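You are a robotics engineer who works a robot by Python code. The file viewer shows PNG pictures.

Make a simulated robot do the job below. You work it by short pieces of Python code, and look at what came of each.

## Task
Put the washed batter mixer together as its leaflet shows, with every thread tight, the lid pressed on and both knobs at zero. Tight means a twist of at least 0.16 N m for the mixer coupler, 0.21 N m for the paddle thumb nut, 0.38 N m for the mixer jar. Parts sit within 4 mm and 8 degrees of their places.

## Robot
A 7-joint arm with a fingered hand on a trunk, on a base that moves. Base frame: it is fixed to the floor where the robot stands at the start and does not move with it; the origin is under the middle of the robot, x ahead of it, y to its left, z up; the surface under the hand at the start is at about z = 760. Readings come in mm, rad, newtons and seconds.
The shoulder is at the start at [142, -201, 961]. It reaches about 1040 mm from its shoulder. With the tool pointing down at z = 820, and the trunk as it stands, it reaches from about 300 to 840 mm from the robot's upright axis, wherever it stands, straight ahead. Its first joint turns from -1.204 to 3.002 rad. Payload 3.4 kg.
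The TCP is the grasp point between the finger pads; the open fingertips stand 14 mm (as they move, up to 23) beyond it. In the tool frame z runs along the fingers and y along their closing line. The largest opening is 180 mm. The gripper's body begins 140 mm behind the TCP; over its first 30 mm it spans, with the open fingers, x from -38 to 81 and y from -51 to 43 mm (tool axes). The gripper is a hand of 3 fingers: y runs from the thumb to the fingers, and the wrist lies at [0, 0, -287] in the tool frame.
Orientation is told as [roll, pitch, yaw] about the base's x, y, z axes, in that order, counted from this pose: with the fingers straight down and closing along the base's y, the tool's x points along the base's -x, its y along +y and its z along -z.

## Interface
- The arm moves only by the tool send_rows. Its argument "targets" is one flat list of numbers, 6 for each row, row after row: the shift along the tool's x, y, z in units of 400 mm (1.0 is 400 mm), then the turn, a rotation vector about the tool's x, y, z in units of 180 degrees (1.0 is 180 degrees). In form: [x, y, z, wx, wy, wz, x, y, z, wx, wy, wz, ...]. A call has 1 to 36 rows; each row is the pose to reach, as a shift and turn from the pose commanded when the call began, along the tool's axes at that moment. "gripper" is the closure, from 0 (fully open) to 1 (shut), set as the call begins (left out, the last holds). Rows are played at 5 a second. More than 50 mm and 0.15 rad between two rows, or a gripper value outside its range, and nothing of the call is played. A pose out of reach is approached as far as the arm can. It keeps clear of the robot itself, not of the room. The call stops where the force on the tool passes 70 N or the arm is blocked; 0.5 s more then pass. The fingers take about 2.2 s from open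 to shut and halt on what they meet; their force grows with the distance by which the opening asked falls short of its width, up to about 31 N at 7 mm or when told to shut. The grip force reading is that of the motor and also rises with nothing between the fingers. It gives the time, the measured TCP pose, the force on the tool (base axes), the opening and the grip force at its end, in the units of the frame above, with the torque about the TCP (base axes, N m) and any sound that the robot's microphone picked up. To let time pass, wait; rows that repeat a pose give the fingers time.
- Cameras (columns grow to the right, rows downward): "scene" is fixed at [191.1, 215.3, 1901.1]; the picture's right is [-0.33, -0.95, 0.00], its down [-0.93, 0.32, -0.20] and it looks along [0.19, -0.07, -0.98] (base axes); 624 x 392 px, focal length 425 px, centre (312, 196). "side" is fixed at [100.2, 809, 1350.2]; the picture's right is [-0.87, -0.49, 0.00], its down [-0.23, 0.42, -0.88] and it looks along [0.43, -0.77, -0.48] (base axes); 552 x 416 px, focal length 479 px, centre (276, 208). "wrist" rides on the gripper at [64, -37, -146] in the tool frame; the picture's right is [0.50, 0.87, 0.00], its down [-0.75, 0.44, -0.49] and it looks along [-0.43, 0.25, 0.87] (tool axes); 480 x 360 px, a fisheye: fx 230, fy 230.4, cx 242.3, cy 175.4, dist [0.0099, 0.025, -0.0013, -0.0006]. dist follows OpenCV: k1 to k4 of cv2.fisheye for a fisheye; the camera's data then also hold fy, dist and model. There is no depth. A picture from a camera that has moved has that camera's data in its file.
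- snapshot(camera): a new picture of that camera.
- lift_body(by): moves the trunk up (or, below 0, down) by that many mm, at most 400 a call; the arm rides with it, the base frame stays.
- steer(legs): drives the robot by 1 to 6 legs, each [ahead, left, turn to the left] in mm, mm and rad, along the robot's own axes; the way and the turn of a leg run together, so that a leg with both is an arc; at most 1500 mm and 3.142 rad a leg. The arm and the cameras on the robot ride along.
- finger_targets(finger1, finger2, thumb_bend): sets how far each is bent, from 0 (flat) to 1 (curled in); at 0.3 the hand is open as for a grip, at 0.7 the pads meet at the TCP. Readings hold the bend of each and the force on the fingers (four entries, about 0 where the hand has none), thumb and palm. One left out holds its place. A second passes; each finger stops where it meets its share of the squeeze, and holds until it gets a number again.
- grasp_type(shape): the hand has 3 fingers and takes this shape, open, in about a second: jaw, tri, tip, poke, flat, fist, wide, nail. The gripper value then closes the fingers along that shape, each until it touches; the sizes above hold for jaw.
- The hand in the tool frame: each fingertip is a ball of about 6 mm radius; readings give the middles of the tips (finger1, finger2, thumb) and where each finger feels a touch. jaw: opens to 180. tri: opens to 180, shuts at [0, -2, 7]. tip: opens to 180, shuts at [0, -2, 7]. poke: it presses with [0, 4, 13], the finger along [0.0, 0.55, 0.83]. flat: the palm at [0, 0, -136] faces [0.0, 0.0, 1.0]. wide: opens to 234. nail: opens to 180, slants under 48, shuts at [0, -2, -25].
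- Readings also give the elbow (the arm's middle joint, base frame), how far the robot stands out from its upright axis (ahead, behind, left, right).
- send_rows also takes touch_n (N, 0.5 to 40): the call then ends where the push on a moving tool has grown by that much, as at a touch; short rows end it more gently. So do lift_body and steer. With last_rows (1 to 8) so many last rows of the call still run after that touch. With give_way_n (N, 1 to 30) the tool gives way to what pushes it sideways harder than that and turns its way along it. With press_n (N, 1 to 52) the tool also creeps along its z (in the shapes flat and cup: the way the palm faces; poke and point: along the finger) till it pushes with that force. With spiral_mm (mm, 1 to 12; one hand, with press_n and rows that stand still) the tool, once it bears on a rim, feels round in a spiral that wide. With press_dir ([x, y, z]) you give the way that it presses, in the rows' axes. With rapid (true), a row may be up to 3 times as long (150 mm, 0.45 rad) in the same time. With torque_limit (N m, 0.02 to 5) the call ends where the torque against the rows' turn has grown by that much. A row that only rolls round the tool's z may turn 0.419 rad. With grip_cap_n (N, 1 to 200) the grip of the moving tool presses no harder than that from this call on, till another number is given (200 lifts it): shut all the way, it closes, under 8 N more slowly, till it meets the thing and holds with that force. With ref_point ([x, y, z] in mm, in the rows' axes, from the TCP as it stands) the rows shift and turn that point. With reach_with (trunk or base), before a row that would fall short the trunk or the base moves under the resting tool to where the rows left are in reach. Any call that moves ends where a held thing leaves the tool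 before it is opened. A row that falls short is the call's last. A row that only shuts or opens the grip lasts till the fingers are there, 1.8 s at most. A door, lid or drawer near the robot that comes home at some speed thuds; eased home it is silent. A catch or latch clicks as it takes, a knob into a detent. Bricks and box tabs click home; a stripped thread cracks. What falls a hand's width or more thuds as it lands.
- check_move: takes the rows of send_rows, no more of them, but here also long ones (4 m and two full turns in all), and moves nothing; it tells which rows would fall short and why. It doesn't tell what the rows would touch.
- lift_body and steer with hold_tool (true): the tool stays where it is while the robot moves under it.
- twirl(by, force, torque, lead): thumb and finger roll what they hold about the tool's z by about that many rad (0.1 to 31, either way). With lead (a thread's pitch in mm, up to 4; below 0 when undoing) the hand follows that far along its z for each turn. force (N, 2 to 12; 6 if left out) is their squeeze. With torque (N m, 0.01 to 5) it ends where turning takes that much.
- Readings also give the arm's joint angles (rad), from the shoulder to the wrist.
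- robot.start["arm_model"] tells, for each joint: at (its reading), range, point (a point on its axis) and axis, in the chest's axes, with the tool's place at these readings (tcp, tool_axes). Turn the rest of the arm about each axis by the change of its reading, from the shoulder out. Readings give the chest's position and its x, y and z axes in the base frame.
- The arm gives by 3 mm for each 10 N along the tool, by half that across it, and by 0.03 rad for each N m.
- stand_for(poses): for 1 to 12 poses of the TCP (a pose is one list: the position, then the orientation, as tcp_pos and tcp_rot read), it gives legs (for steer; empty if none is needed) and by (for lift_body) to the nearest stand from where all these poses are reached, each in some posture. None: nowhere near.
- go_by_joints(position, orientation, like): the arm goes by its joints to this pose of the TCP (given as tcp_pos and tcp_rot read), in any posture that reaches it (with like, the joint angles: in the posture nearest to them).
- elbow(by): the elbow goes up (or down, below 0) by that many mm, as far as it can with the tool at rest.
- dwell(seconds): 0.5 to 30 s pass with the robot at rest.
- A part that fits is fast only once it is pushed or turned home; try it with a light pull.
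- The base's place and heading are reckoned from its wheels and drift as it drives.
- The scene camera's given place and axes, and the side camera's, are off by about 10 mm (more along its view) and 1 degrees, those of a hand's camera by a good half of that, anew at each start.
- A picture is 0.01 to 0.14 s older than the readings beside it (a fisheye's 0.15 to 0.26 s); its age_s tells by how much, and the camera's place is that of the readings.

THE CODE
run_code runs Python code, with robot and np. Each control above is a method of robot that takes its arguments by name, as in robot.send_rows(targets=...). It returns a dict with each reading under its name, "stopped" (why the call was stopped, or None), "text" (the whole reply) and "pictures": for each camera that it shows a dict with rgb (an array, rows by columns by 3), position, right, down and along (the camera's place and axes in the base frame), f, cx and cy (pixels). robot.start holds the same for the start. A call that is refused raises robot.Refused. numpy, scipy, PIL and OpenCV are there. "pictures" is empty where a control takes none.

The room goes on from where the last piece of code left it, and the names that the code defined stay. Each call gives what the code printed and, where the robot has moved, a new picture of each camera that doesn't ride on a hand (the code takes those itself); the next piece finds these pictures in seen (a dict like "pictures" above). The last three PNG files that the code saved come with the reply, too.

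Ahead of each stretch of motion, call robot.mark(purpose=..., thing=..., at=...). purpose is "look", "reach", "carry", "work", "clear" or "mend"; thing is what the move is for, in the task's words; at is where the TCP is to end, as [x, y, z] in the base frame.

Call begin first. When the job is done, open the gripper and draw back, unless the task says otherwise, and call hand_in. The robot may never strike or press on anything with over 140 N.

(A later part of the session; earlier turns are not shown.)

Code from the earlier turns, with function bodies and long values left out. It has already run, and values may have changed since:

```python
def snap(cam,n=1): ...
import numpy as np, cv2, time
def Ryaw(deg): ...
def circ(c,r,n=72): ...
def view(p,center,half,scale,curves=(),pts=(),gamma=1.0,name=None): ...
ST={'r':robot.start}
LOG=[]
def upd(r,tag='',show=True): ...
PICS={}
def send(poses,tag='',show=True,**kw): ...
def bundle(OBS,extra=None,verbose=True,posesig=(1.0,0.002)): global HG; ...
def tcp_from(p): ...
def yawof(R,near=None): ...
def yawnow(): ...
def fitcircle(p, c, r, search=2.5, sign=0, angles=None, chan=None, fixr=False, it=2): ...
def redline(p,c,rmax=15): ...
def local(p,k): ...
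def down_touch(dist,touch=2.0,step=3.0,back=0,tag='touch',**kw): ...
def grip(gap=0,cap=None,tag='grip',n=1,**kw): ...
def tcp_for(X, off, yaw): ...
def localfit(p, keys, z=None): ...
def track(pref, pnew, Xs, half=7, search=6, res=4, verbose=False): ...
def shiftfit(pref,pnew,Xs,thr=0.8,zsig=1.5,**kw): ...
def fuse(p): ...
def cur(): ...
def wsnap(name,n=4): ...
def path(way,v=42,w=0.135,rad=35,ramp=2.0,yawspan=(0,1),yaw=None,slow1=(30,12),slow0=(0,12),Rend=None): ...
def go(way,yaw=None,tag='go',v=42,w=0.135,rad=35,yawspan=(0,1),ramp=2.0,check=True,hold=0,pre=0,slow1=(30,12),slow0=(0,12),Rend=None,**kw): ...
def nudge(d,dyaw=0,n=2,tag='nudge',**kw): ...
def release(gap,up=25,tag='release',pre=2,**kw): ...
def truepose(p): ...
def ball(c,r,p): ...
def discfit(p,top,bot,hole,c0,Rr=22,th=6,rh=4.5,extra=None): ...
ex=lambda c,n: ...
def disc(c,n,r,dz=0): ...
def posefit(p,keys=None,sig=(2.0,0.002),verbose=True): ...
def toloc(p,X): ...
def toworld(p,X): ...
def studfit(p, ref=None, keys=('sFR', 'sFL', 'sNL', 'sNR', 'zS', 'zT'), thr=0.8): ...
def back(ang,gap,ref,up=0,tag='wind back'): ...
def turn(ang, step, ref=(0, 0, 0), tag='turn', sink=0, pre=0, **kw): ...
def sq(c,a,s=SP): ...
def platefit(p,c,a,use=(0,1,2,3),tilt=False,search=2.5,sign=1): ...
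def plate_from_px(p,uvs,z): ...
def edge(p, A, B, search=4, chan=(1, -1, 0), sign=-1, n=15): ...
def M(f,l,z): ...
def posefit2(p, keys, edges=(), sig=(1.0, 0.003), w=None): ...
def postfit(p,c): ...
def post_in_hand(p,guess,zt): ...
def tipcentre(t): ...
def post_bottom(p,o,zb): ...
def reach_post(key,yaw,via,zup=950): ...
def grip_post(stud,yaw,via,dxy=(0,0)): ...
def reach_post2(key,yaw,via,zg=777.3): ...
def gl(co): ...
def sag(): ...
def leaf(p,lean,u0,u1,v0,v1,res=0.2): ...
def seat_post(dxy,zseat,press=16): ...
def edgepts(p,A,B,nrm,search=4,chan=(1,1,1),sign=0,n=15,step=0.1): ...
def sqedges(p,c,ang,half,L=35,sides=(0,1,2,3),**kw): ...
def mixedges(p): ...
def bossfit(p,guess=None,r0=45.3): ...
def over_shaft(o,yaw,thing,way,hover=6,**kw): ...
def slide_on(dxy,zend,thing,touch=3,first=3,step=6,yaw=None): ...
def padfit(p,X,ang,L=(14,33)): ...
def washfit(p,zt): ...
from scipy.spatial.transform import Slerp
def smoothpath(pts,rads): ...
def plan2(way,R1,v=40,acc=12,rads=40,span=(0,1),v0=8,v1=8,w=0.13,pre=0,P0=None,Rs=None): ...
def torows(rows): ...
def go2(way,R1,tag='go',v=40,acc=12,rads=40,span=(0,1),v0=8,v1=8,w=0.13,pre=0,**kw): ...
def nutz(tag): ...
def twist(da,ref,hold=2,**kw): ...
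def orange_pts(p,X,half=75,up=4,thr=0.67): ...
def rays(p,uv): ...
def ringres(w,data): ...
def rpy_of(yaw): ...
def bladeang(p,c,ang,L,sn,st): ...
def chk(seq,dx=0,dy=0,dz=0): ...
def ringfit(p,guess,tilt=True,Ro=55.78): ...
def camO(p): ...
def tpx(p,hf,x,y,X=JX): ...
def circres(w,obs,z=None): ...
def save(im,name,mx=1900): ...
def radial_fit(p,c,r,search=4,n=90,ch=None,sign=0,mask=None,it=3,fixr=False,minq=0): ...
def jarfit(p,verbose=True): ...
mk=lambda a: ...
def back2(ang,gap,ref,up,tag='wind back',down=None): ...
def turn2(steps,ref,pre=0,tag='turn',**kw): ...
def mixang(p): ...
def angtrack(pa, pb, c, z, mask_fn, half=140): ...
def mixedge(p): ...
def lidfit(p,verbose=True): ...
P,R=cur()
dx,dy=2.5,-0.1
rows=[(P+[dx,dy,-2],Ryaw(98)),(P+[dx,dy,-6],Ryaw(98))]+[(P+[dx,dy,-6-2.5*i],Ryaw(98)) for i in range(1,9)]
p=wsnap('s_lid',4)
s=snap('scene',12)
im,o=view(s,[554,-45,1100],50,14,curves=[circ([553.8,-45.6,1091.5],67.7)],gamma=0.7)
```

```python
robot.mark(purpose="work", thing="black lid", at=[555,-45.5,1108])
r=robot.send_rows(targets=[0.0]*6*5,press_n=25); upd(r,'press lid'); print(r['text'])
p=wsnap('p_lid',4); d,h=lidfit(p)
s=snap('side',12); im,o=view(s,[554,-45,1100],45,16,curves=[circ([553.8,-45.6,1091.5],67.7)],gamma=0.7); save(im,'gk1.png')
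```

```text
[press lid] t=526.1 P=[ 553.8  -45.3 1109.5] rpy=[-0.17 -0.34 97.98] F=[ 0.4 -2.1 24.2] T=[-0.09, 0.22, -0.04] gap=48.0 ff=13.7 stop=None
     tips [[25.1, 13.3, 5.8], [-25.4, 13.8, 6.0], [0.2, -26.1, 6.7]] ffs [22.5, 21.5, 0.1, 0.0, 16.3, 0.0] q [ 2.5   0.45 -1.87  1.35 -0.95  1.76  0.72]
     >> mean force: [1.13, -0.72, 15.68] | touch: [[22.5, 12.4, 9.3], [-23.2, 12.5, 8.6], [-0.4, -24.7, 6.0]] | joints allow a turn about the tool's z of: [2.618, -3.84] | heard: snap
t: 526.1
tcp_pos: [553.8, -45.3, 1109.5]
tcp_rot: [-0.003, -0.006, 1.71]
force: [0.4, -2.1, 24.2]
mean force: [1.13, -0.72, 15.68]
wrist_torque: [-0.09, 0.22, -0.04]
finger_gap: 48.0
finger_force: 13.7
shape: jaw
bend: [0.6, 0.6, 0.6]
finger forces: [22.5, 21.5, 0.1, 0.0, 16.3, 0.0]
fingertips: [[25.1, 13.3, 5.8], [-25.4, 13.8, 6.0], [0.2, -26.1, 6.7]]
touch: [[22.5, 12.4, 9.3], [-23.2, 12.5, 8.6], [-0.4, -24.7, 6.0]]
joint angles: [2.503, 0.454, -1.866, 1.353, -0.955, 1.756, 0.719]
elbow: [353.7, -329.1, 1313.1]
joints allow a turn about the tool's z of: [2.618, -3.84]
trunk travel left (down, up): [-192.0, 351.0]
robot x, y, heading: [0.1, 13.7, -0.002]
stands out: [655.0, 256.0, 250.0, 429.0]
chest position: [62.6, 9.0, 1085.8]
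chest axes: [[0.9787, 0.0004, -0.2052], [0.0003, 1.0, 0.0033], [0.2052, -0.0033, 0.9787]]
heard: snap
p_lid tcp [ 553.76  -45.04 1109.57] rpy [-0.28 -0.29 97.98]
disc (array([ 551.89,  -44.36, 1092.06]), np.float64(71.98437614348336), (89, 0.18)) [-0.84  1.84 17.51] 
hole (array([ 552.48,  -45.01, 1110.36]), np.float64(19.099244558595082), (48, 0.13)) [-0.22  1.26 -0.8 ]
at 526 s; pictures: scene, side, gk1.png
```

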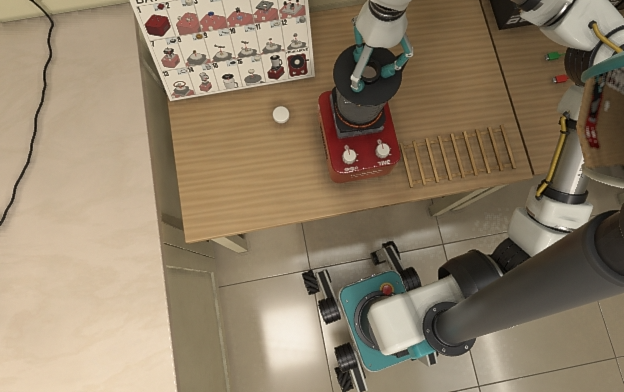

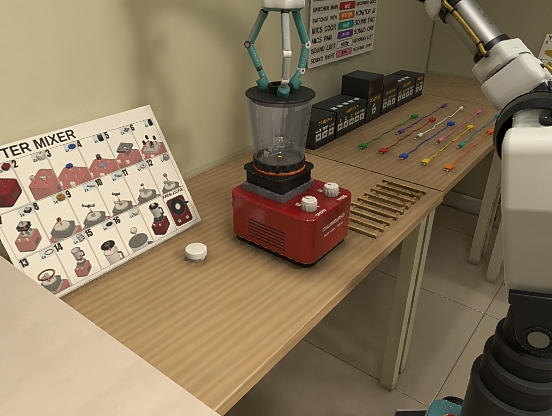

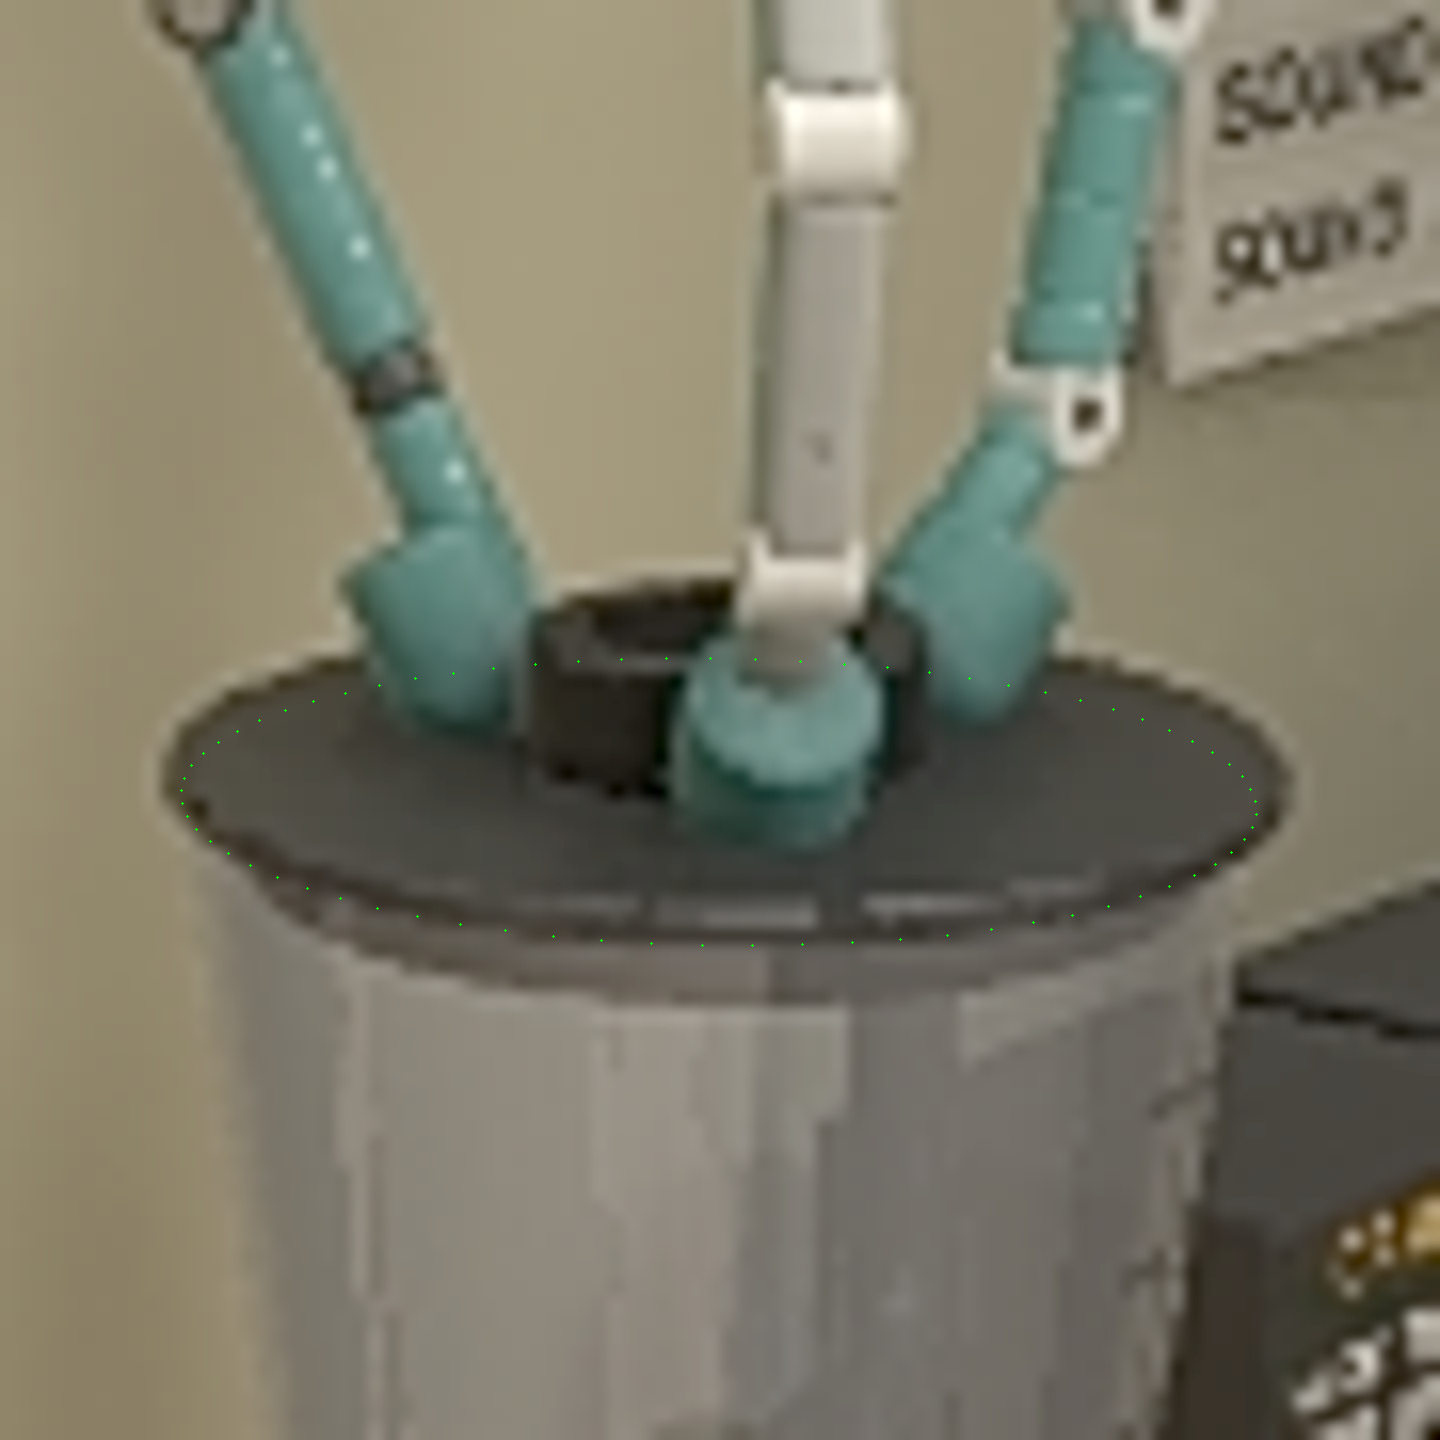

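```python
am=robot.start['arm_model']; print(am)
for tag,r_ in LOG[::6]:
    print(tag,r_['tcp_pos'],round(np.degrees(r_['tcp_rot'][2])),'el',r_['elbow'],'base',r_['robot x, y, heading'],'chest',r_['chest position'],round(r_['chest axes'][0][2],3),r_['trunk travel left (down, up)'],np.round(r_['joint angles'],2))
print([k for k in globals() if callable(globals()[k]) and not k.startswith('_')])
```

```text
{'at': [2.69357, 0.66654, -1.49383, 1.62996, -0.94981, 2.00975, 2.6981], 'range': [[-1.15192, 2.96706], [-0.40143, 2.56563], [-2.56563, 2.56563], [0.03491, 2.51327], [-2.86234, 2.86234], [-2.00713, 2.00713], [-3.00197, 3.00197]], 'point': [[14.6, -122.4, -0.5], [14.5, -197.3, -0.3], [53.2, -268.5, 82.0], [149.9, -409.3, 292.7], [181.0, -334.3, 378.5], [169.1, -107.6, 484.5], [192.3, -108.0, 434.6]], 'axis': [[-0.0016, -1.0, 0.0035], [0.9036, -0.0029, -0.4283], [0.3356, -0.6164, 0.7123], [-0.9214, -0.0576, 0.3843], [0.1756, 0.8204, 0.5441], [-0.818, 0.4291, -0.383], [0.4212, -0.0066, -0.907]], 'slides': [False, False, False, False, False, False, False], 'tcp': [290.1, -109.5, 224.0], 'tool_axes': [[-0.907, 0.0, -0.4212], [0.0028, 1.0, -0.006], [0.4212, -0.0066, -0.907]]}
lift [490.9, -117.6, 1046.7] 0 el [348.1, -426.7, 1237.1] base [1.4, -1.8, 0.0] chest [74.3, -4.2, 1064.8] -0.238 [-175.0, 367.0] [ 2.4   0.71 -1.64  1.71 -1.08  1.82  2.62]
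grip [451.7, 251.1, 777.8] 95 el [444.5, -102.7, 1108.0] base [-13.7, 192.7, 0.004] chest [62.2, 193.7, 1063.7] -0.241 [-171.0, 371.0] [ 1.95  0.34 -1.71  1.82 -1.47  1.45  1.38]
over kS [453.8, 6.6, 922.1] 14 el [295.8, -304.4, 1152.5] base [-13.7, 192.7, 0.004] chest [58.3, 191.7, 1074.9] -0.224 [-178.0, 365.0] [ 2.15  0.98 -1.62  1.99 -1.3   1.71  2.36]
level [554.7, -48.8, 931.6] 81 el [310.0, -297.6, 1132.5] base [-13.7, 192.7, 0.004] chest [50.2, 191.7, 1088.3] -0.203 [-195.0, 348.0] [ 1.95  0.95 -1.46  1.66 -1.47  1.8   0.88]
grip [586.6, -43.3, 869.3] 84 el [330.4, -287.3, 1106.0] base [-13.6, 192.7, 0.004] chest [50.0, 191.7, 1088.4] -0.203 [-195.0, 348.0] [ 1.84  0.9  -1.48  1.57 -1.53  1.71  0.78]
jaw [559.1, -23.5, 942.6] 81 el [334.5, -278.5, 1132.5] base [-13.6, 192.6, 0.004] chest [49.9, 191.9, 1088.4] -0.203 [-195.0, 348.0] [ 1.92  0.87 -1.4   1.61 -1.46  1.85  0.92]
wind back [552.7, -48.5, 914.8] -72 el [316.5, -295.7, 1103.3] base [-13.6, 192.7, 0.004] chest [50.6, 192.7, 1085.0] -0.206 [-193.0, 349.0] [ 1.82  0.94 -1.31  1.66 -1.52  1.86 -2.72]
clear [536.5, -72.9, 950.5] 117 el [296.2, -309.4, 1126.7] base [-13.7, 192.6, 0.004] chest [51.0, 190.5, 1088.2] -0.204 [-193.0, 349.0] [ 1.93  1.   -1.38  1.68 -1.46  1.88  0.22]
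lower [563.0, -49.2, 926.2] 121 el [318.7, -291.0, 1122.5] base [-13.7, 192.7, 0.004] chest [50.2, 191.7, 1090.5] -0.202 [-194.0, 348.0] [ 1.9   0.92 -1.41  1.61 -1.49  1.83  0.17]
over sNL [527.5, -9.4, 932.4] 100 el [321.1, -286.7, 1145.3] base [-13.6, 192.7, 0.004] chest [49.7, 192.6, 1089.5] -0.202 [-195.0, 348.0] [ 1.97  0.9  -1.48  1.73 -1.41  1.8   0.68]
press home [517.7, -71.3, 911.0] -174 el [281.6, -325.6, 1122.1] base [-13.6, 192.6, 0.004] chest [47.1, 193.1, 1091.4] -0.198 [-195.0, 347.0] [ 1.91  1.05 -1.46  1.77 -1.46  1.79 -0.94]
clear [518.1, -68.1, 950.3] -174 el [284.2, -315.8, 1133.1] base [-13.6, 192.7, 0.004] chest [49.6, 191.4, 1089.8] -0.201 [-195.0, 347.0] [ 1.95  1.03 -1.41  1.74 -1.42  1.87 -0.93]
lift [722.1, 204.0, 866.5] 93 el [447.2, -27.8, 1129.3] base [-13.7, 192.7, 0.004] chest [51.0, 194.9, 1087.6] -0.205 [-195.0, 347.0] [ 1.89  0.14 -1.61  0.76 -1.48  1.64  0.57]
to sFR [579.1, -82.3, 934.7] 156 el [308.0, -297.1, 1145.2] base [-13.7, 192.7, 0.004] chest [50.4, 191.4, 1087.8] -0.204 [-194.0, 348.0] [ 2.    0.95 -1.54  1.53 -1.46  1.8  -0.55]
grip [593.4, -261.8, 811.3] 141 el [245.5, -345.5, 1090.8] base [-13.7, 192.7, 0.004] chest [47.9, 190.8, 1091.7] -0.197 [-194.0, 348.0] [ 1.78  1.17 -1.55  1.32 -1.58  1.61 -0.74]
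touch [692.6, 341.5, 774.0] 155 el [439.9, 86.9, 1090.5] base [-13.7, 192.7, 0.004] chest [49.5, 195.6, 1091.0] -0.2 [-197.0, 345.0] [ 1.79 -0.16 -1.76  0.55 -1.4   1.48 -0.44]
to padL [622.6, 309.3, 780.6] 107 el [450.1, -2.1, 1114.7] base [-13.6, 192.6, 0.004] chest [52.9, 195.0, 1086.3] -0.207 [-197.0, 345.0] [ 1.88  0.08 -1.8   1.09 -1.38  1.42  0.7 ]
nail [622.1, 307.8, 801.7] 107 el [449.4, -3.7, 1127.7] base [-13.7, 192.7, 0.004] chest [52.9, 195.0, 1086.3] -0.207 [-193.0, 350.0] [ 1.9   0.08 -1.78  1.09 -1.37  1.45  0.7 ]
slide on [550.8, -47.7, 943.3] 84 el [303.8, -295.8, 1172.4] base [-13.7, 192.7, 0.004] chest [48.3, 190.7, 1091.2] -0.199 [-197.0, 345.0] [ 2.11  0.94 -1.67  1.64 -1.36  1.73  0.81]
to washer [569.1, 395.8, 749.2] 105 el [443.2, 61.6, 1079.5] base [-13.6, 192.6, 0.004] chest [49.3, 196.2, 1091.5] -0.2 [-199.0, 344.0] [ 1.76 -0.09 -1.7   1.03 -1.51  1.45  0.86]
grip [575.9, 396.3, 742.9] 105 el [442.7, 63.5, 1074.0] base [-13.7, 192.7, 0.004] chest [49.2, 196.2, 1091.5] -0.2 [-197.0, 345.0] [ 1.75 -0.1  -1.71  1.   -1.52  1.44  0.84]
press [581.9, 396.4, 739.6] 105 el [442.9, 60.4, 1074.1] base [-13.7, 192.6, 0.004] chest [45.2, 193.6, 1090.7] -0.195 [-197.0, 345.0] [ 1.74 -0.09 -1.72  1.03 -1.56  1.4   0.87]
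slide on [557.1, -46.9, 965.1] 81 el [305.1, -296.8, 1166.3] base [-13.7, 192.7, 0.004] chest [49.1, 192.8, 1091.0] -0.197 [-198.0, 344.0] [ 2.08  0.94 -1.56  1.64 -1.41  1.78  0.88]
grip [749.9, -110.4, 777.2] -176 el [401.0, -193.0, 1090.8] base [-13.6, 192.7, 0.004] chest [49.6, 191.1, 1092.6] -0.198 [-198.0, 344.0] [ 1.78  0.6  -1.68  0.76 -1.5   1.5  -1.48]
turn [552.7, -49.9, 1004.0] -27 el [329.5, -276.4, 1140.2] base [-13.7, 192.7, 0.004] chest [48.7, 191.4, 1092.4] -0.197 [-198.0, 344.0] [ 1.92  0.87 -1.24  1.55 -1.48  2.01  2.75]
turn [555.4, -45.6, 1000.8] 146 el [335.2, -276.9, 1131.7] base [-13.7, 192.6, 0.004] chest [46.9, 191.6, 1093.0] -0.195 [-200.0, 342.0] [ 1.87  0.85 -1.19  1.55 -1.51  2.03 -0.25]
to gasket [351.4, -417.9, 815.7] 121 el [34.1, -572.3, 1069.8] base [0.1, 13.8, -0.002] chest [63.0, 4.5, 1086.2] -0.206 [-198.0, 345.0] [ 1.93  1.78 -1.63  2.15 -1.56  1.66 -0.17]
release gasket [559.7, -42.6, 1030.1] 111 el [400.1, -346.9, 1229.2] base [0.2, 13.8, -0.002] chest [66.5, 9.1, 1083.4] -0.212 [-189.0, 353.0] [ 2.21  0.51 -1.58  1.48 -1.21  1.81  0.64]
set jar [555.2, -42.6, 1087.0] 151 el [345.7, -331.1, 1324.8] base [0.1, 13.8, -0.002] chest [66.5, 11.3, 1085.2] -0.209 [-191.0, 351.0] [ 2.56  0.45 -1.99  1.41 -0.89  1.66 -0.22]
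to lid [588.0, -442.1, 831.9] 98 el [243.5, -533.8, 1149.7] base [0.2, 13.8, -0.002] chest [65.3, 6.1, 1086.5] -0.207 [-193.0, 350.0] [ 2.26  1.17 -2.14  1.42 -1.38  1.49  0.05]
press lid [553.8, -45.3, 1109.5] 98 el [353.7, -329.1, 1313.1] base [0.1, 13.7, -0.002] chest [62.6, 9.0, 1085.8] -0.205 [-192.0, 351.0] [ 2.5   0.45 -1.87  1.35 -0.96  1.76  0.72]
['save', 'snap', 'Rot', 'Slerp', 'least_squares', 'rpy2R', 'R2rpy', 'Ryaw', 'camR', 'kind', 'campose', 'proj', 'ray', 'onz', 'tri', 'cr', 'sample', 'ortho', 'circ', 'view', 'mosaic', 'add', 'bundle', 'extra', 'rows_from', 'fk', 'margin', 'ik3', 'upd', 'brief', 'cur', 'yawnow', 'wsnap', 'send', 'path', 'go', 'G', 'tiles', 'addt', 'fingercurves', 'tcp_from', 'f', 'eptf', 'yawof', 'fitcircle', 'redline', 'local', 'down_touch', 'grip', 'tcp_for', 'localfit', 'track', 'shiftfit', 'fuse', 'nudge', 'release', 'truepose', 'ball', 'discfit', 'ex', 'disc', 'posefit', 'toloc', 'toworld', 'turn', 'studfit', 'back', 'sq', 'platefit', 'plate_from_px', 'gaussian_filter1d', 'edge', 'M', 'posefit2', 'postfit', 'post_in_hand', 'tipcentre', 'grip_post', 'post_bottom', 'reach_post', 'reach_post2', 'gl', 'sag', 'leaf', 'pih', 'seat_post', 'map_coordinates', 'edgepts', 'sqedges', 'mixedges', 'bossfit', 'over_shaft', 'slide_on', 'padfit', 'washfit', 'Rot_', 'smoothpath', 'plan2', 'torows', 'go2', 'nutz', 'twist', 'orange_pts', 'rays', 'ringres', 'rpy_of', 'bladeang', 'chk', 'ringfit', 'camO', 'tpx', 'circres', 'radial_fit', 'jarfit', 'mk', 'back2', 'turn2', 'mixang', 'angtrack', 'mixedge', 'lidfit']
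at 526 s; pictures: none, as the robot has not moved
```

```python
from scipy.spatial.transform import Rotation as RR
_q0=np.array(am['at']); _pt=np.array(am['point']); _ax=np.array(am['axis']); _ax/=np.linalg.norm(_ax,axis=1)[:,None]
_rng=np.array(am['range']); _tcp=np.array(am['tcp']); _ta=np.array(am['tool_axes'])
def FK(q,C,A):
    # A: rows = chest axes in base frame
    Rm=np.eye(3); t=np.zeros(3); pts=[]; axs=[]
    for i in range(7):
        p_=Rm@_pt[i]+t; a_=Rm@_ax[i]; pts.append(p_); axs.append(a_)
        Ri=RR.from_rotvec(a_*(q[i]-_q0[i])).as_matrix(); Rm=Ri@Rm; t=Ri@(t-p_)+p_
    A=np.array(A).T
    return (A@(Rm@_tcp+t)+C), A@Rm@_ta.T, np.array(pts)@A.T+C, np.array(axs)@A.T
r_=ST['r']; Pm,Rm,pts,axs=FK(r_['joint angles'],np.array(r_['chest position']),r_['chest axes']); print(Pm,r_['tcp_pos'],r_['elbow']); print(pts); print(Rm.round(2),Ryaw(98).round(2))
def Jac(q,C,A):
    Pm,Rm,pts,axs=FK(q,C,A)
    return Pm,Rm,np.vstack([np.cross(axs,Pm-pts).T/1000,axs.T]),pts
def simpath(q,C,A,poses,k=0,qrest=None,W=None):
    q=np.array(q,float); out=[]
    Wi=np.eye(7) if W is None else np.diag(W)
    for Pt,Rt in poses:
        for it in range(4):
            Pm,Rm,J,pts=Jac(q,C,A)
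            e=np.r_[(Pt-Pm)/1000,RR.from_matrix(Rt@Rm.T).as_rotvec()]
            Jp=Wi@J.T@np.linalg.inv(J@Wi@J.T+1e-6*np.eye(6)); dq=Jp@e
            if k and it==0: dq+=(np.eye(7)-Jp@J)@(k*(qrest-q))
            q=q+dq
        out.append(q.copy())
    return out
def lin(P0,R0_,P1,R1_,n=25):
    sl=Slerp([0,1],RR.from_matrix([R0_,R1_]))
    return [(P0+(P1-P0)*u,sl(u).as_matrix()) for u in np.linspace(0,1,n+1)[1:]]
for i in range(1,len(LOG)):
    a,b=LOG[i-1][1],LOG[i][1]
    d=np.linalg.norm(np.array(a['tcp_pos'])-b['tcp_pos'])
    if d>250 and np.linalg.norm(np.array(a['chest position'])-b['chest position'])<15 and abs(a['joint angles'][6]-b['joint angles'][6])<2.5:
        C=np.array(b['chest position']); A=b['chest axes']
        Pa,Ra,_,_=FK(a['joint angles'],C,A); Pb,Rb,pb,_=FK(b['joint angles'],C,A)
        qs=simpath(a['joint angles'],C,A,lin(Pa,Ra,Pb,Rb))
        print(LOG[i][0],round(d),'start',np.round(a['joint angles'][:3],2),'pred',qs[-1][:3].round(2),'real',np.round(b['joint angles'][:3],2),'d elbow',(pb[3]-FK(qs[-1],C,A)[2][3]).round())
```

```text
[ 547.56  -41.4  1113.55] [553.8, -45.3, 1109.5] [353.7, -329.1, 1313.1]
[[  76.75 -113.39 1081.91]
 [  76.66 -188.29 1081.88]
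 [ 153.83 -239.02 1151.24]
 [ 350.21 -329.72 1314.88]
 [ 440.42 -264.86 1355.  ]
 [ 544.76  -41.73 1400.77]
 [ 545.32  -41.7  1345.74]]
[[ 0.14 -0.99  0.01]
 [-0.99 -0.14  0.  ]
 [ 0.   -0.01 -1.  ]] [[ 0.14 -0.99  0.  ]
 [-0.99 -0.14  0.  ]
 [ 0.    0.   -1.  ]]
over knobA 278 start [ 2.4   0.72 -1.64] pred [ 1.97  0.28 -1.6 ] real [ 2.    0.28 -1.62] d elbow [-1.  0.  7.]
over kT 368 start [ 1.95  0.34 -1.71] pred [ 2.3   1.18 -1.7 ] real [ 2.28  1.18 -1.67] d elbow [ 1. -0. -3.]
to knobB 288 start [ 2.19  1.22 -1.68] pred [ 1.97  0.5  -1.76] real [ 2.    0.5  -1.79] d elbow [-1.  1.  7.]
over motor 267 start [ 1.92  0.98 -1.75] pred [ 2.07  0.94 -1.62] real [ 1.95  0.94 -1.46] d elbow [  7.   1. -23.]
over studs 258 start [ 1.64  1.56 -1.4 ] pred [ 1.86  0.91 -1.33] real [ 1.92  0.92 -1.41] d elbow [-4. -2. 12.]
to p3 275 start [ 1.93  0.87 -1.41] pred [ 1.72  0.4  -1.54] real [ 1.72  0.4  -1.54] d elbow [ 0. -0.  1.]
over sNL 264 start [ 1.72  0.41 -1.55] pred [ 1.93  0.9  -1.42] real [ 1.97  0.9  -1.48] d elbow [-3. -1.  9.]
to p2 296 start [ 1.94  0.91 -1.49] pred [ 1.74  0.25 -1.57] real [ 1.73  0.25 -1.55] d elbow [-0. -0. -3.]
over sNR 350 start [ 1.73  0.25 -1.55] pred [ 1.93  1.04 -1.43] real [ 1.98  1.04 -1.49] d elbow [-2. -1.  8.]
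to p1 431 start [ 1.93  1.05 -1.41] pred [ 1.74 -0.06 -1.55] real [ 1.76 -0.06 -1.65] d elbow [0. 0. 5.]
to sFL 265 start [ 1.89  0.14 -1.61] pred [ 2.    0.82 -1.55] real [ 1.98  0.82 -1.52] d elbow [ 1.  0. -5.]
to p4 476 start [ 1.95  0.82 -1.52] pred [ 1.78 -0.1  -1.62] real [ 1.82 -0.1  -1.66] d elbow [-0.  1. 12.]
to sFR 539 start [ 1.81 -0.1  -1.66] pred [ 2.02  0.95 -1.55] real [ 2.    0.95 -1.54] d elbow [ 1.  0. -2.]
to mixer 278 start [ 1.78  1.17 -1.55] pred [ 2.02  0.9  -1.43] real [ 2.07  0.91 -1.52] d elbow [-4. -1. 11.]
to brass 457 start [ 2.05  0.9  -1.49] pred [ 1.76 -0.15 -1.62] real [ 1.79 -0.16 -1.76] d elbow [-0.  1. 10.]
over shaft 477 start [ 1.79 -0.16 -1.76] pred [ 2.21  0.88 -1.65] real [ 2.15  0.88 -1.56] d elbow [  5.   0. -12.]
to padL 405 start [ 2.07  0.91 -1.57] pred [ 1.82  0.09 -1.69] real [ 1.88  0.08 -1.8 ] d elbow [-1.  3. 19.]
over shaft 420 start [ 1.86  0.07 -1.79] pred [ 2.23  0.9  -1.74] real [ 2.17  0.91 -1.67] d elbow [  4.  -1. -11.]
to padS 285 start [ 2.11  0.94 -1.67] pred [ 1.82  0.53 -1.78] real [ 1.82  0.53 -1.78] d elbow [0. 0. 1.]
over shaft 315 start [ 1.81  0.53 -1.78] pred [ 2.16  0.91 -1.65] real [ 2.11  0.91 -1.58] d elbow [  4.   0. -10.]
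to washer 484 start [ 2.06  0.93 -1.59] pred [ 1.75 -0.09 -1.69] real [ 1.76 -0.09 -1.7 ] d elbow [0. 0. 2.]
over shaft 331 start [ 1.82  0.42 -1.72] pred [ 2.14  0.93 -1.6 ] real [ 2.1   0.92 -1.56] d elbow [ 2.  0. -6.]
to nut 307 start [ 2.14  0.84 -1.52] pred [ 1.76  0.6  -1.6 ] real [ 1.79  0.6  -1.68] d elbow [0. 0. 8.]
over shaft 321 start [ 1.78  0.6  -1.68] pred [ 2.12  0.88 -1.52] real [ 2.1   0.88 -1.48] d elbow [ 2.  0. -5.]
to gasket 352 start [ 2.11  0.9  -1.43] pred [ 1.86  1.78 -1.58] real [ 1.93  1.78 -1.63] d elbow [ 1.  0. -5.]
over boss 349 start [ 1.88  1.38 -1.64] pred [ 2.11  0.54 -1.52] real [ 2.09  0.54 -1.5 ] d elbow [ 2.  1. -5.]
to jar 306 start [ 2.21  0.51 -1.58] pred [ 2.04  0.43 -1.67] real [ 2.04  0.43 -1.69] d elbow [-0.  0.  2.]
carry jar 388 start [ 1.98  0.48 -1.69] pred [ 2.36  0.41 -1.52] real [ 2.63  0.39 -1.99] d elbow [-53.   5.  66.]
to lid 487 start [ 2.54  0.45 -1.91] pred [ 2.28  1.17 -2.17] real [ 2.26  1.17 -2.14] d elbow [-0. -1. -3.]
carry lid 525 start [ 2.18  1.17 -2.14] pred [ 2.53  0.44 -1.86] real [ 2.54  0.44 -1.87] d elbow [-1.  0.  1.]
at 526 s; pictures: none, as the robot has not moved
```

```python
JAR=np.array([553.3,-45.5])
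def jardist(X):
    X=np.atleast_2d(X); rr=np.hypot(X[:,0]-JAR[0],X[:,1]-JAR[1]); z=X[:,2]
    d1=np.hypot(np.maximum(rr-72,0),np.maximum(z-1098,0)); d2=np.hypot(np.maximum(rr-26,0),np.maximum(z-1114,0))
    hp=JAR+100*np.array([np.cos(np.radians(-80)),np.sin(np.radians(-80))])
    d3=np.hypot(np.maximum(np.hypot(X[:,0]-hp[0],X[:,1]-hp[1])-10,0),np.maximum(z-1076,0))
    return np.minimum(np.minimum(d1,d2),d3)
def armclear(q,C,A):
    Pm,Rm,pts,_=FK(q,C,A)
    seg=lambda a,b:a+(b-a)*np.linspace(0,1,25)[:,None]
    up=jardist(seg(pts[2],pts[3])).min()-60
    fo=min(jardist(seg(pts[3],pts[4])).min()-60,jardist(seg(pts[4],pts[5])).min()-45)
    wr=jardist(seg(pts[5],Pm-140*Rm[:,2])).min()-55
    return up,fo,wr
def nullmove(q,C,A,dz):
    q=np.array(q,float); P0,R0_,pts,_=FK(q,C,A); z0=pts[3][2]; last=z0
    for i in range(400):
        Pm,Rm,J,pts=Jac(q,C,A); n=np.linalg.svd(J)[2][-1]
        s_=np.sign(FK(q+1e-3*n,C,A)[2][3][2]-pts[3][2]); q2=simpath(q+0.02*s_*np.sign(dz)*n,C,A,[(P0,R0_)])[0]
        z=FK(q2,C,A)[2][3][2]
        if np.any(q2<_rng[:,0]+0.12) or np.any(q2>_rng[:,1]-0.12) or abs(z-last)<0.02: break
        q=q2; last=z
        if abs(z-z0)>=abs(dz): break
    return q
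r_=ST['r']; C0=np.array(r_['chest position']); A0=r_['chest axes']; qn=np.array(r_['joint angles'])
bias=FK(qn,C0,A0)[0]-np.array(r_['tcp_pos']); print(bias)
CAP=np.array([659.6,124.8,781.])
def trial(dx,dy,el,yaw,dzc=0,verbose=False,via=(655,120,1160)):
    q=simpath(qn,C0,A0,lin(*FK(qn,C0,A0)[:2],np.array([554,-45,1160.]),Ryaw(98),5))[-1]
    C=C0+[dx,dy,dzc]   # arm rides with the base
    Pa,Ra,_,_=FK(q,C,A0)
    q=simpath(q,C,A0,lin(Pa,Ra,np.array(via,float),Ryaw(yaw),12))[-1]
    z0=FK(q,C,A0)[2][3][2]
    if el: q=nullmove(q,C,A0,el)
    e1=FK(q,C,A0)[2][3]; q1=q.copy()
    qs=simpath(q,C,A0,lin(np.array(via,float),Ryaw(yaw),CAP,Ryaw(yaw),12))
    cl=np.array([armclear(x,C,A0) for x in qs]).min(0)
    lim=min((np.array(qs+[q1])-_rng[:,0]).min(),(_rng[:,1]-np.array(qs+[q1])).min())
    print(dx,dy,'el',el,'got',round(e1[2]-z0),'yaw',yaw,'clear',cl.round(),'limit',round(lim,2),'elbow end',FK(qs[-1],C,A0)[2][3].round(),'q top',q1.round(2),'q end',qs[-1].round(2))
for dy in (0,100,170,230):
    for el in (0,60,150):
        trial(0,dy,el,171)
```

```text
[-6.24  3.9   4.05]
0 0 el 0 got 0 yaw 171 clear [94. 26. 71.] limit -0.98 elbow end [ 309.  109. 1001.] q top [ 2.32 -0.35 -1.9  -0.02 -1.04  2.09 -1.04] q end [ 1.5  -0.81 -2.11 -0.95 -1.22  1.73 -1.47]
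0 0 el 60 got 0 yaw 171 clear [94. 26. 71.] limit -0.98 elbow end [ 309.  109. 1001.] q top [ 2.32 -0.35 -1.9  -0.02 -1.04  2.09 -1.04] q end [ 1.5  -0.81 -2.11 -0.95 -1.22  1.73 -1.47]
0 0 el 150 got 0 yaw 171 clear [94. 26. 71.] limit -0.98 elbow end [ 309.  109. 1001.] q top [ 2.32 -0.35 -1.9  -0.02 -1.04  2.09 -1.04] q end [ 1.5  -0.81 -2.11 -0.95 -1.22  1.73 -1.47]
0 100 el 0 got 0 yaw 171 clear [ 27. -45.  71.] limit 0.03 elbow end [ 453. -159. 1133.] q top [ 2.37  0.05 -1.79  0.56 -1.09  1.98 -0.87] q end [ 1.93  0.26 -1.91  1.16 -1.3   1.36 -0.57]
0 100 el 60 got 0 yaw 171 clear [ 27. -45.  71.] limit 0.03 elbow end [ 453. -159. 1133.] q top [ 2.37  0.05 -1.79  0.56 -1.09  1.98 -0.87] q end [ 1.93  0.26 -1.91  1.16 -1.3   1.36 -0.57]
0 100 el 150 got 0 yaw 171 clear [ 27. -45.  71.] limit 0.03 elbow end [ 453. -159. 1133.] q top [ 2.37  0.05 -1.79  0.56 -1.09  1.98 -0.87] q end [ 1.93  0.26 -1.91  1.16 -1.3   1.36 -0.57]
0 170 el 0 got 0 yaw 171 clear [ 29. -45.  71.] limit 0.03 elbow end [ 437. -147. 1133.] q top [ 2.38  0.22 -1.78  0.71 -1.12  1.97 -0.9 ] q end [ 1.94  0.42 -1.91  1.25 -1.34  1.37 -0.63]
0 170 el 60 got 0 yaw 171 clear [ 29. -45.  71.] limit 0.03 elbow end [ 437. -147. 1133.] q top [ 2.38  0.22 -1.78  0.71 -1.12  1.97 -0.9 ] q end [ 1.94  0.42 -1.91  1.25 -1.34  1.37 -0.63]
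0 170 el 150 got 0 yaw 171 clear [ 29. -45.  71.] limit 0.03 elbow end [ 437. -147. 1133.] q top [ 2.38  0.22 -1.78  0.71 -1.12  1.97 -0.9 ] q end [ 1.94  0.42 -1.91  1.25 -1.34  1.37 -0.63]
0 230 el 0 got 0 yaw 171 clear [ 34. -45.  71.] limit 0.03 elbow end [ 419. -131. 1131.] q top [ 2.39  0.34 -1.79  0.78 -1.15  1.98 -0.95] q end [ 1.95  0.54 -1.91  1.3  -1.36  1.37 -0.7 ]
0 230 el 60 got 0 yaw 171 clear [ 34. -45.  71.] limit 0.03 elbow end [ 419. -131. 1131.] q top [ 2.39  0.34 -1.79  0.78 -1.15  1.98 -0.95] q end [ 1.95  0.54 -1.91  1.3  -1.36  1.37 -0.7 ]
0 230 el 150 got 0 yaw 171 clear [ 34. -45.  71.] limit 0.03 elbow end [ 419. -131. 1131.] q top [ 2.39  0.34 -1.79  0.78 -1.15  1.98 -0.95] q end [ 1.95  0.54 -1.91  1.3  -1.36  1.37 -0.7 ]
at 526 s; pictures: none, as the robot has not moved
```

```python
def sweep(C,A,Pt,Rt,q):
    q=simpath(q,C,A,lin(*FK(q,C,A)[:2],Pt,Rt,15))[-1]; res=[]
    prev=None
    for sgn in (1,-1):
        x=q.copy(); prev=None
        for i in range(60):
            Pm,Rm,J,pts=Jac(x,C,A); n=np.linalg.svd(J)[2][-1]
            if prev is None: n=n*np.sign(n[2])*sgn
            elif n@prev<0: n=-n
            prev=n; x=simpath(x+0.12*n,C,A,[(Pt,Rt)])[0]
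            lim=min((x-_rng[:,0])[:6].min(),(_rng[:,1]-x)[:6].min())
            if lim<0.02: break
            res.append((x.copy(),lim,min(armclear(x,C,A)),FK(x,C,A)[2][3]))
    return res
qg=np.array([1.93,0.26,-1.91,1.16,-1.3,1.36,-0.57])
def Aof(tilt,head):
    Rb=RR.from_euler('z',head).as_matrix(); Ry=RR.from_euler('y',tilt).as_matrix(); return (Rb@Ry).T,Rb
for name,bx,by,head,cx,cz,tilt in (('now',0,14,0,64,1086,0.206),('y120',0,120,0,64,1086,0.206),('y200',0,200,0,64,1086,0.206),('y250',0,250,0,64,1086,0.206),
        ('y200 +120',0,200,0,10,1205,0.05),('y200 x50 +120',50,200,0,10,1205,0.05),('y200 h20',0,200,0.35,64,1086,0.206)):
    A,Rb=Aof(tilt,head); C=np.array([bx,by,0])+Rb@np.array([cx,-4,cz])
    res=sweep(C,A,CAP,Ryaw(171),qg)
    res.sort(key=lambda t:t[0][0])
    print(name)
    for x,lim,cl,el in res[len(res)//2::3]+res[-1:]: print('   ',x.round(2),'lim',round(lim,2),'clear',round(cl),'elbow',el.round())
```

```text
now
    [ 1.76  0.05 -1.59  0.94 -1.57  1.55 -0.52] lim 0.45 clear -60 elbow [ 464. -174. 1077.]
    [ 1.87  0.03 -1.82  0.95 -1.35  1.43 -0.53] lim 0.44 clear -55 elbow [ 463. -170. 1112.]
    [ 2.01 -0.01 -2.12  0.97 -1.04  1.28 -0.58] lim 0.39 clear -38 elbow [ 456. -156. 1156.]
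    [ 2.1  -0.07 -2.33  1.   -0.81  1.17 -0.65] lim 0.23 clear -24 elbow [ 447. -139. 1186.]
    [ 2.19 -0.14 -2.54  1.03 -0.57  1.08 -0.74] lim 0.03 clear -13 elbow [ 435. -117. 1211.]
    [ 2.19 -0.14 -2.54  1.03 -0.57  1.08 -0.74] lim 0.03 clear -13 elbow [ 435. -117. 1211.]
y120
    [ 1.81  0.3  -1.68  1.17 -1.5   1.49 -0.55] lim 0.51 clear -60 elbow [ 455. -166. 1093.]
    [ 1.98  0.27 -1.99  1.18 -1.24  1.32 -0.59] lim 0.58 clear -45 elbow [ 452. -155. 1147.]
    [ 2.09  0.21 -2.22  1.2  -1.03  1.19 -0.64] lim 0.35 clear -26 elbow [ 446. -137. 1185.]
    [ 2.19  0.14 -2.43  1.22 -0.81  1.07 -0.72] lim 0.14 clear -12 elbow [ 438. -114. 1218.]
    [ 2.22  0.11 -2.49  1.23 -0.74  1.04 -0.76] lim 0.07 clear -8 elbow [ 435. -105. 1228.]
y200
    [ 1.81  0.48 -1.69  1.27 -1.5   1.49 -0.63] lim 0.52 clear -60 elbow [ 434. -150. 1095.]
    [ 2.    0.44 -2.01  1.28 -1.27  1.31 -0.66] lim 0.56 clear -44 elbow [ 433. -138. 1151.]
    [ 2.12  0.38 -2.24  1.3  -1.07  1.18 -0.71] lim 0.32 clear -24 elbow [ 429. -120. 1190.]
    [ 2.23  0.3  -2.46  1.32 -0.87  1.06 -0.79] lim 0.11 clear -9 elbow [ 425.  -95. 1225.]
    [ 2.26  0.27 -2.53  1.33 -0.8   1.02 -0.82] lim 0.04 clear -5 elbow [ 423.  -86. 1236.]
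y250
    [ 1.77  0.58 -1.61  1.31 -1.56  1.53 -0.69] lim 0.48 clear -60 elbow [ 417. -136. 1082.]
    [ 1.92  0.56 -1.86  1.31 -1.39  1.4  -0.7 ] lim 0.61 clear -48 elbow [ 417. -131. 1124.]
    [ 2.1   0.5  -2.18  1.33 -1.16  1.22 -0.75] lim 0.38 clear -30 elbow [ 416. -113. 1177.]
    [ 2.21  0.42 -2.41  1.34 -0.97  1.1  -0.82] lim 0.16 clear -14 elbow [ 414.  -90. 1215.]
    [ 2.24  0.39 -2.48  1.35 -0.9   1.06 -0.85] lim 0.08 clear -9 elbow [ 412.  -81. 1226.]
y200 +120
    [ 1.35  0.34 -1.42  0.94 -1.81  1.47 -0.82] lim 0.54 clear -60 elbow [ 386. -100. 1111.]
    [ 1.46  0.34 -1.67  0.93 -1.6   1.36 -0.81] lim 0.65 clear -45 elbow [ 393. -100. 1143.]
    [ 1.56  0.32 -1.91  0.94 -1.39  1.25 -0.82] lim 0.65 clear -33 elbow [ 398.  -94. 1174.]
    [ 1.69  0.26 -2.23  0.95 -1.1   1.11 -0.86] lim 0.33 clear -15 elbow [ 403.  -77. 1214.]
    [ 1.78  0.2  -2.46  0.98 -0.87  1.01 -0.92] lim 0.11 clear -1 elbow [ 405.  -59. 1240.]
    [ 1.8   0.18 -2.53  0.99 -0.79  0.98 -0.95] lim 0.03 clear 3 elbow [ 405.  -52. 1248.]
y200 x50 +120
    [ 1.34  0.44 -1.45  1.19 -1.8   1.48 -0.67] lim 0.53 clear -60 elbow [ 423. -139. 1109.]
    [ 1.47  0.44 -1.7   1.19 -1.62  1.35 -0.66] lim 0.66 clear -45 elbow [ 432. -138. 1149.]
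    [ 1.6   0.41 -1.94  1.19 -1.43  1.21 -0.66] lim 0.62 clear -29 elbow [ 439. -129. 1188.]
    [ 1.76  0.34 -2.26  1.2  -1.17  1.04 -0.71] lim 0.31 clear -8 elbow [ 445. -106. 1236.]
    [ 1.85  0.26 -2.47  1.22 -0.95  0.92 -0.78] lim 0.09 clear 6 elbow [ 447.  -82. 1268.]
    [ 1.88  0.23 -2.54  1.23 -0.87  0.88 -0.81] lim 0.03 clear 11 elbow [ 447.  -73. 1278.]
y200 h20
    [ 1.75  1.01 -1.57  1.56 -1.58  1.54 -0.52] lim 0.46 clear -60 elbow [ 465. -174. 1078.]
    [ 1.93  1.   -1.84  1.56 -1.48  1.44 -0.52] lim 0.57 clear -57 elbow [ 466. -171. 1113.]
    [ 2.17  0.94 -2.19  1.57 -1.33  1.28 -0.55] lim 0.37 clear -37 elbow [ 465. -159. 1162.]
    [ 2.32  0.86 -2.45  1.58 -1.19  1.15 -0.59] lim 0.12 clear -21 elbow [ 463. -142. 1201.]
    [ 2.36  0.83 -2.53  1.58 -1.14  1.11 -0.61] lim 0.04 clear -16 elbow [ 462. -135. 1214.]
at 526 s; pictures: none, as the robot has not moved
```

```python
print(robot.start['chest position'],robot.start['chest axes'],robot.start['trunk travel left (down, up)'])
ch=np.array([[r_['chest position'][0]-r_['robot x, y, heading'][0],r_['chest position'][2],-r_['chest axes'][0][2]] for t_,r_ in LOG]); 
o=np.argsort(ch[:,1]); print(ch[o][[0,1,2,3,5,10,20,60,100,-1]])
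def armclear(q,C,A):
    Pm,Rm,pts,_=FK(q,C,A)
    seg=lambda a,b:a+(b-a)*np.linspace(0,1,25)[:,None]
    up=jardist(seg(pts[2],pts[3])).min()-58
    fo=min(jardist(seg(pts[3],pts[4])).min()-50,jardist(seg(pts[4],pts[5])).min()-38)
    wr=jardist(seg(pts[5],Pm-140*Rm[:,2])).min()-55
    return up,fo,wr
def trial2(bx,by,head,cx,cz,tilt,yaw,el=0,tt=0,show=True):
    # trunk rises under the held tool, base moves with the arm riding, then straight rows
    A,Rb=Aof(tilt,0); C=np.array([0,14,0])+np.array([cx,-4,cz])
    q=qn.copy()
    for u in np.linspace(0,1,8)[1:]:
        Au,_=Aof(0.206+(tilt-0.206)*u,0); q=simpath(q,C0+(C-C0)*u,Au,[(np.array([554,-45,1110+(50+0.0*(cz-1086))*u]),Ryaw(98))])[0]
    A,Rb=Aof(tilt,head); C=np.array([bx,by,0])+Rb@np.array([cx,-4,cz])
    if el: q=nullmove(q,C,A,el)
    Pa,Ra,_,_=FK(q,C,A); Rt=Ryaw(yaw)
    if tt: Rt=RR.from_rotvec(np.radians(tt)*np.array([-0.95,-0.3,0])).as_matrix()@Rt
    via=CAP+[0,0,250]
    qs=simpath(q,C,A,lin(Pa,Ra,via,Rt,12)+lin(via,Rt,CAP,Rt,10))
    cl=np.array([armclear(x,C,A) for x in qs[8:]]).min(0)
    lims=np.minimum(np.array(qs)-_rng[:,0],_rng[:,1]-np.array(qs)).min(0)
    if show: print((bx,by,head,cz,yaw,el,tt),'clear',cl.round(),'lim',lims.round(2),'elbow',FK(qs[-1],C,A)[2][3].round(),'q',qs[-1].round(2))
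    return cl.min(),lims
for cz in (1240,1330,1420):
    for bx,by in ((0,200),(0,250),(60,250),(-40,250)):
        for el in (0,100):
            trial2(bx,by,0,-5,cz,0.0,171,el)
```

```text
[128.9, -3.8, 967.1] [[0.9089, 0.0016, -0.417], [0.0, 1.0, 0.0038], [0.417, -0.0035, 0.9089]] [-75.0, 467.0]
[[  76.   1063.6     0.24]
 [  75.8  1063.7     0.24]
 [  75.9  1063.7     0.24]
 [  75.9  1063.7     0.24]
 [  74.   1066.7     0.24]
 [  71.4  1070.4     0.23]
 [  67.4  1083.4     0.21]
 [  64.3  1087.2     0.21]
 [  64.9  1089.3     0.2 ]
 [  61.1  1097.4     0.19]]
(0, 200, 0, 1240, 171, 0, 0) clear [ 78. -16.  74.] lim [0.85 0.65 0.54 0.76 1.58 0.44 2.1 ] elbow [ 387.  -68. 1195.] q [ 1.48  0.25 -2.02  0.8  -1.28  1.18 -0.9 ]
(0, 200, 0, 1240, 171, 100, 0) clear [102.   3.  74.] lim [0.62 0.58 0.14 0.79 1.93 0.65 2.04] elbow [ 392.  -50. 1231.] q [ 1.6   0.18 -2.37  0.83 -0.94  1.04 -0.96]
(0, 250, 0, 1240, 171, 0, 0) clear [ 85. -13.  74.] lim [0.85 0.74 0.54 0.81 1.57 0.44 2.05] elbow [ 379.  -54. 1199.] q [ 1.49  0.34 -2.02  0.85 -1.29  1.17 -0.95]
(0, 250, 0, 1240, 171, 100, 0) clear [110.   6.  74.] lim [0.61 0.68 0.13 0.84 1.91 0.65 1.99] elbow [ 386.  -35. 1236.] q [ 1.62  0.27 -2.38  0.87 -0.95  1.03 -1.01]
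(60, 250, 0, 1240, 171, 0, 0) clear [ 79. -10.  74.] lim [0.84 0.83 0.52 1.13 1.48 0.44 2.24] elbow [ 425.  -99. 1218.] q [ 1.54  0.47 -2.05  1.16 -1.38  1.12 -0.76]
(60, 250, 0, 1240, 171, 100, 0) clear [119.  13.  74.] lim [0.61 0.7  0.14 1.15 1.8  0.66 2.15] elbow [ 436.  -70. 1268.] q [ 1.71  0.37 -2.4   1.18 -1.07  0.93 -0.83]
(-40, 250, 0, 1240, 171, 0, 0) clear [102.  -9.  74.] lim [0.85 0.62 0.56 0.51 1.64 0.43 1.88] elbow [ 347.   -7. 1178.] q [ 1.44  0.22 -2.01  0.55 -1.22  1.23 -1.12]
(-40, 250, 0, 1240, 171, 100, 0) clear [113.   5.  74.] lim [0.62 0.58 0.13 0.55 1.99 0.58 1.84] elbow [ 351.    2. 1202.] q [ 1.53  0.18 -2.37  0.58 -0.87  1.13 -1.16]
(0, 200, 0, 1330, 171, 0, 0) clear [103.  -1.  74.] lim [0.95 0.56 0.53 0.54 1.59 0.59 1.99] elbow [ 379.  -33. 1222.] q [ 1.32  0.16 -2.04  0.58 -1.27  1.1  -1.01]
(0, 200, 0, 1330, 171, 100, 0) clear [117.  10.  74.] lim [0.73 0.52 0.14 0.57 1.89 0.77 1.96] elbow [ 385.  -24. 1243.] q [ 1.4   0.12 -2.35  0.6  -0.95  1.   -1.05]
(0, 250, 0, 1330, 171, 0, 0) clear [111.   2.  74.] lim [0.95 0.65 0.53 0.6  1.58 0.59 1.95] elbow [ 375.  -21. 1228.] q [ 1.33  0.25 -2.03  0.64 -1.27  1.08 -1.05]
(0, 250, 0, 1330, 171, 100, 0) clear [126.  15.  74.] lim [0.73 0.61 0.14 0.63 1.87 0.78 1.91] elbow [ 383.  -10. 1251.] q [ 1.41  0.21 -2.34  0.66 -0.97  0.98 -1.09]
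(60, 250, 0, 1330, 171, 0, 0) clear [107.   4.  74.] lim [0.94 0.79 0.49 0.97 1.48 0.59 2.18] elbow [ 428.  -74. 1253.] q [ 1.4   0.39 -2.08  1.   -1.38  1.01 -0.82]
(60, 250, 0, 1330, 171, 100, 0) clear [137.  21.  74.] lim [0.72 0.72 0.14 0.99 1.76 0.81 2.13] elbow [ 440.  -51. 1289.] q [ 1.52  0.32 -2.38  1.02 -1.1   0.86 -0.87]
(-40, 250, 0, 1330, 171, 0, 0) clear [138.  19.  74.] lim [0.95 0.43 0.53 0.07 1.64 0.58 1.66] elbow [ 329.   65. 1189.] q [ 1.23  0.03 -2.    0.11 -1.16  1.19 -1.34]
(-40, 250, 0, 1330, 171, 100, 0) clear [139.  20.  74.] lim [0.74 0.44 0.14 0.11 1.95 0.71 1.66] elbow [ 330.   57. 1191.] q [ 1.25  0.04 -2.34  0.15 -0.83  1.16 -1.34]
(0, 200, 0, 1420, 171, 0, 0) clear [148.  21.  69.] lim [1.06 0.35 0.48 0.03 1.59 0.72 1.71] elbow [ 343.   48. 1231.] q [ 1.09 -0.06 -2.    0.06 -1.19  1.07 -1.29]
(0, 200, 0, 1420, 171, 100, 0) clear [145.  23.  70.] lim [0.87 0.36 0.14 0.09 1.86 0.87 1.73] elbow [ 346.   36. 1234.] q [ 1.12 -0.04 -2.34  0.12 -0.85  1.04 -1.27]
(0, 250, 0, 1420, 171, 0, 0) clear [153.  30.  74.] lim [ 1.06  0.4   0.48 -0.01  1.59  0.72  1.62] elbow [ 343.   79. 1227.] q [ 1.08 -0.   -2.    0.03 -1.16  1.07 -1.38]
(0, 250, 0, 1420, 171, 100, 0) clear [153.  29.  74.] lim [0.87 0.41 0.13 0.03 1.84 0.88 1.63] elbow [ 343.   69. 1226.] q [ 1.09  0.01 -2.29  0.07 -0.87  1.05 -1.37]
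(60, 250, 0, 1420, 171, 0, 0) clear [133.  16.  74.] lim [1.05 0.69 0.47 0.71 1.5  0.73 2.05] elbow [ 419.  -35. 1278.] q [ 1.22  0.29 -2.08  0.74 -1.34  0.92 -0.95]
(60, 250, 0, 1420, 171, 100, 0) clear [150.  27.  74.] lim [0.86 0.64 0.13 0.73 1.74 0.94 2.02] elbow [ 429.  -22. 1299.] q [ 1.3   0.24 -2.34  0.76 -1.08  0.82 -0.99]
(-40, 250, 0, 1420, 171, 0, 0) clear [186.  51.  48.] lim [ -1.3  -36.68 -15.21 -78.93 -18.92 -43.41  -3.83] elbow [ 307.  -85. 1287.] q [  4.27 -34.97  14.89 -75.81 -20.69  45.41  -6.83]
(-40, 250, 0, 1420, 171, 100, 0) clear [187.  51.  66.] lim [-0.32 -0.08 -1.13 -2.85  1.9   0.3   1.04] elbow [  -9. -335. 1456.] q [ 3.29  1.45 -3.69  5.37 -0.21 -1.18  0.3 ]
at 526 s; pictures: none, as the robot has not moved
```

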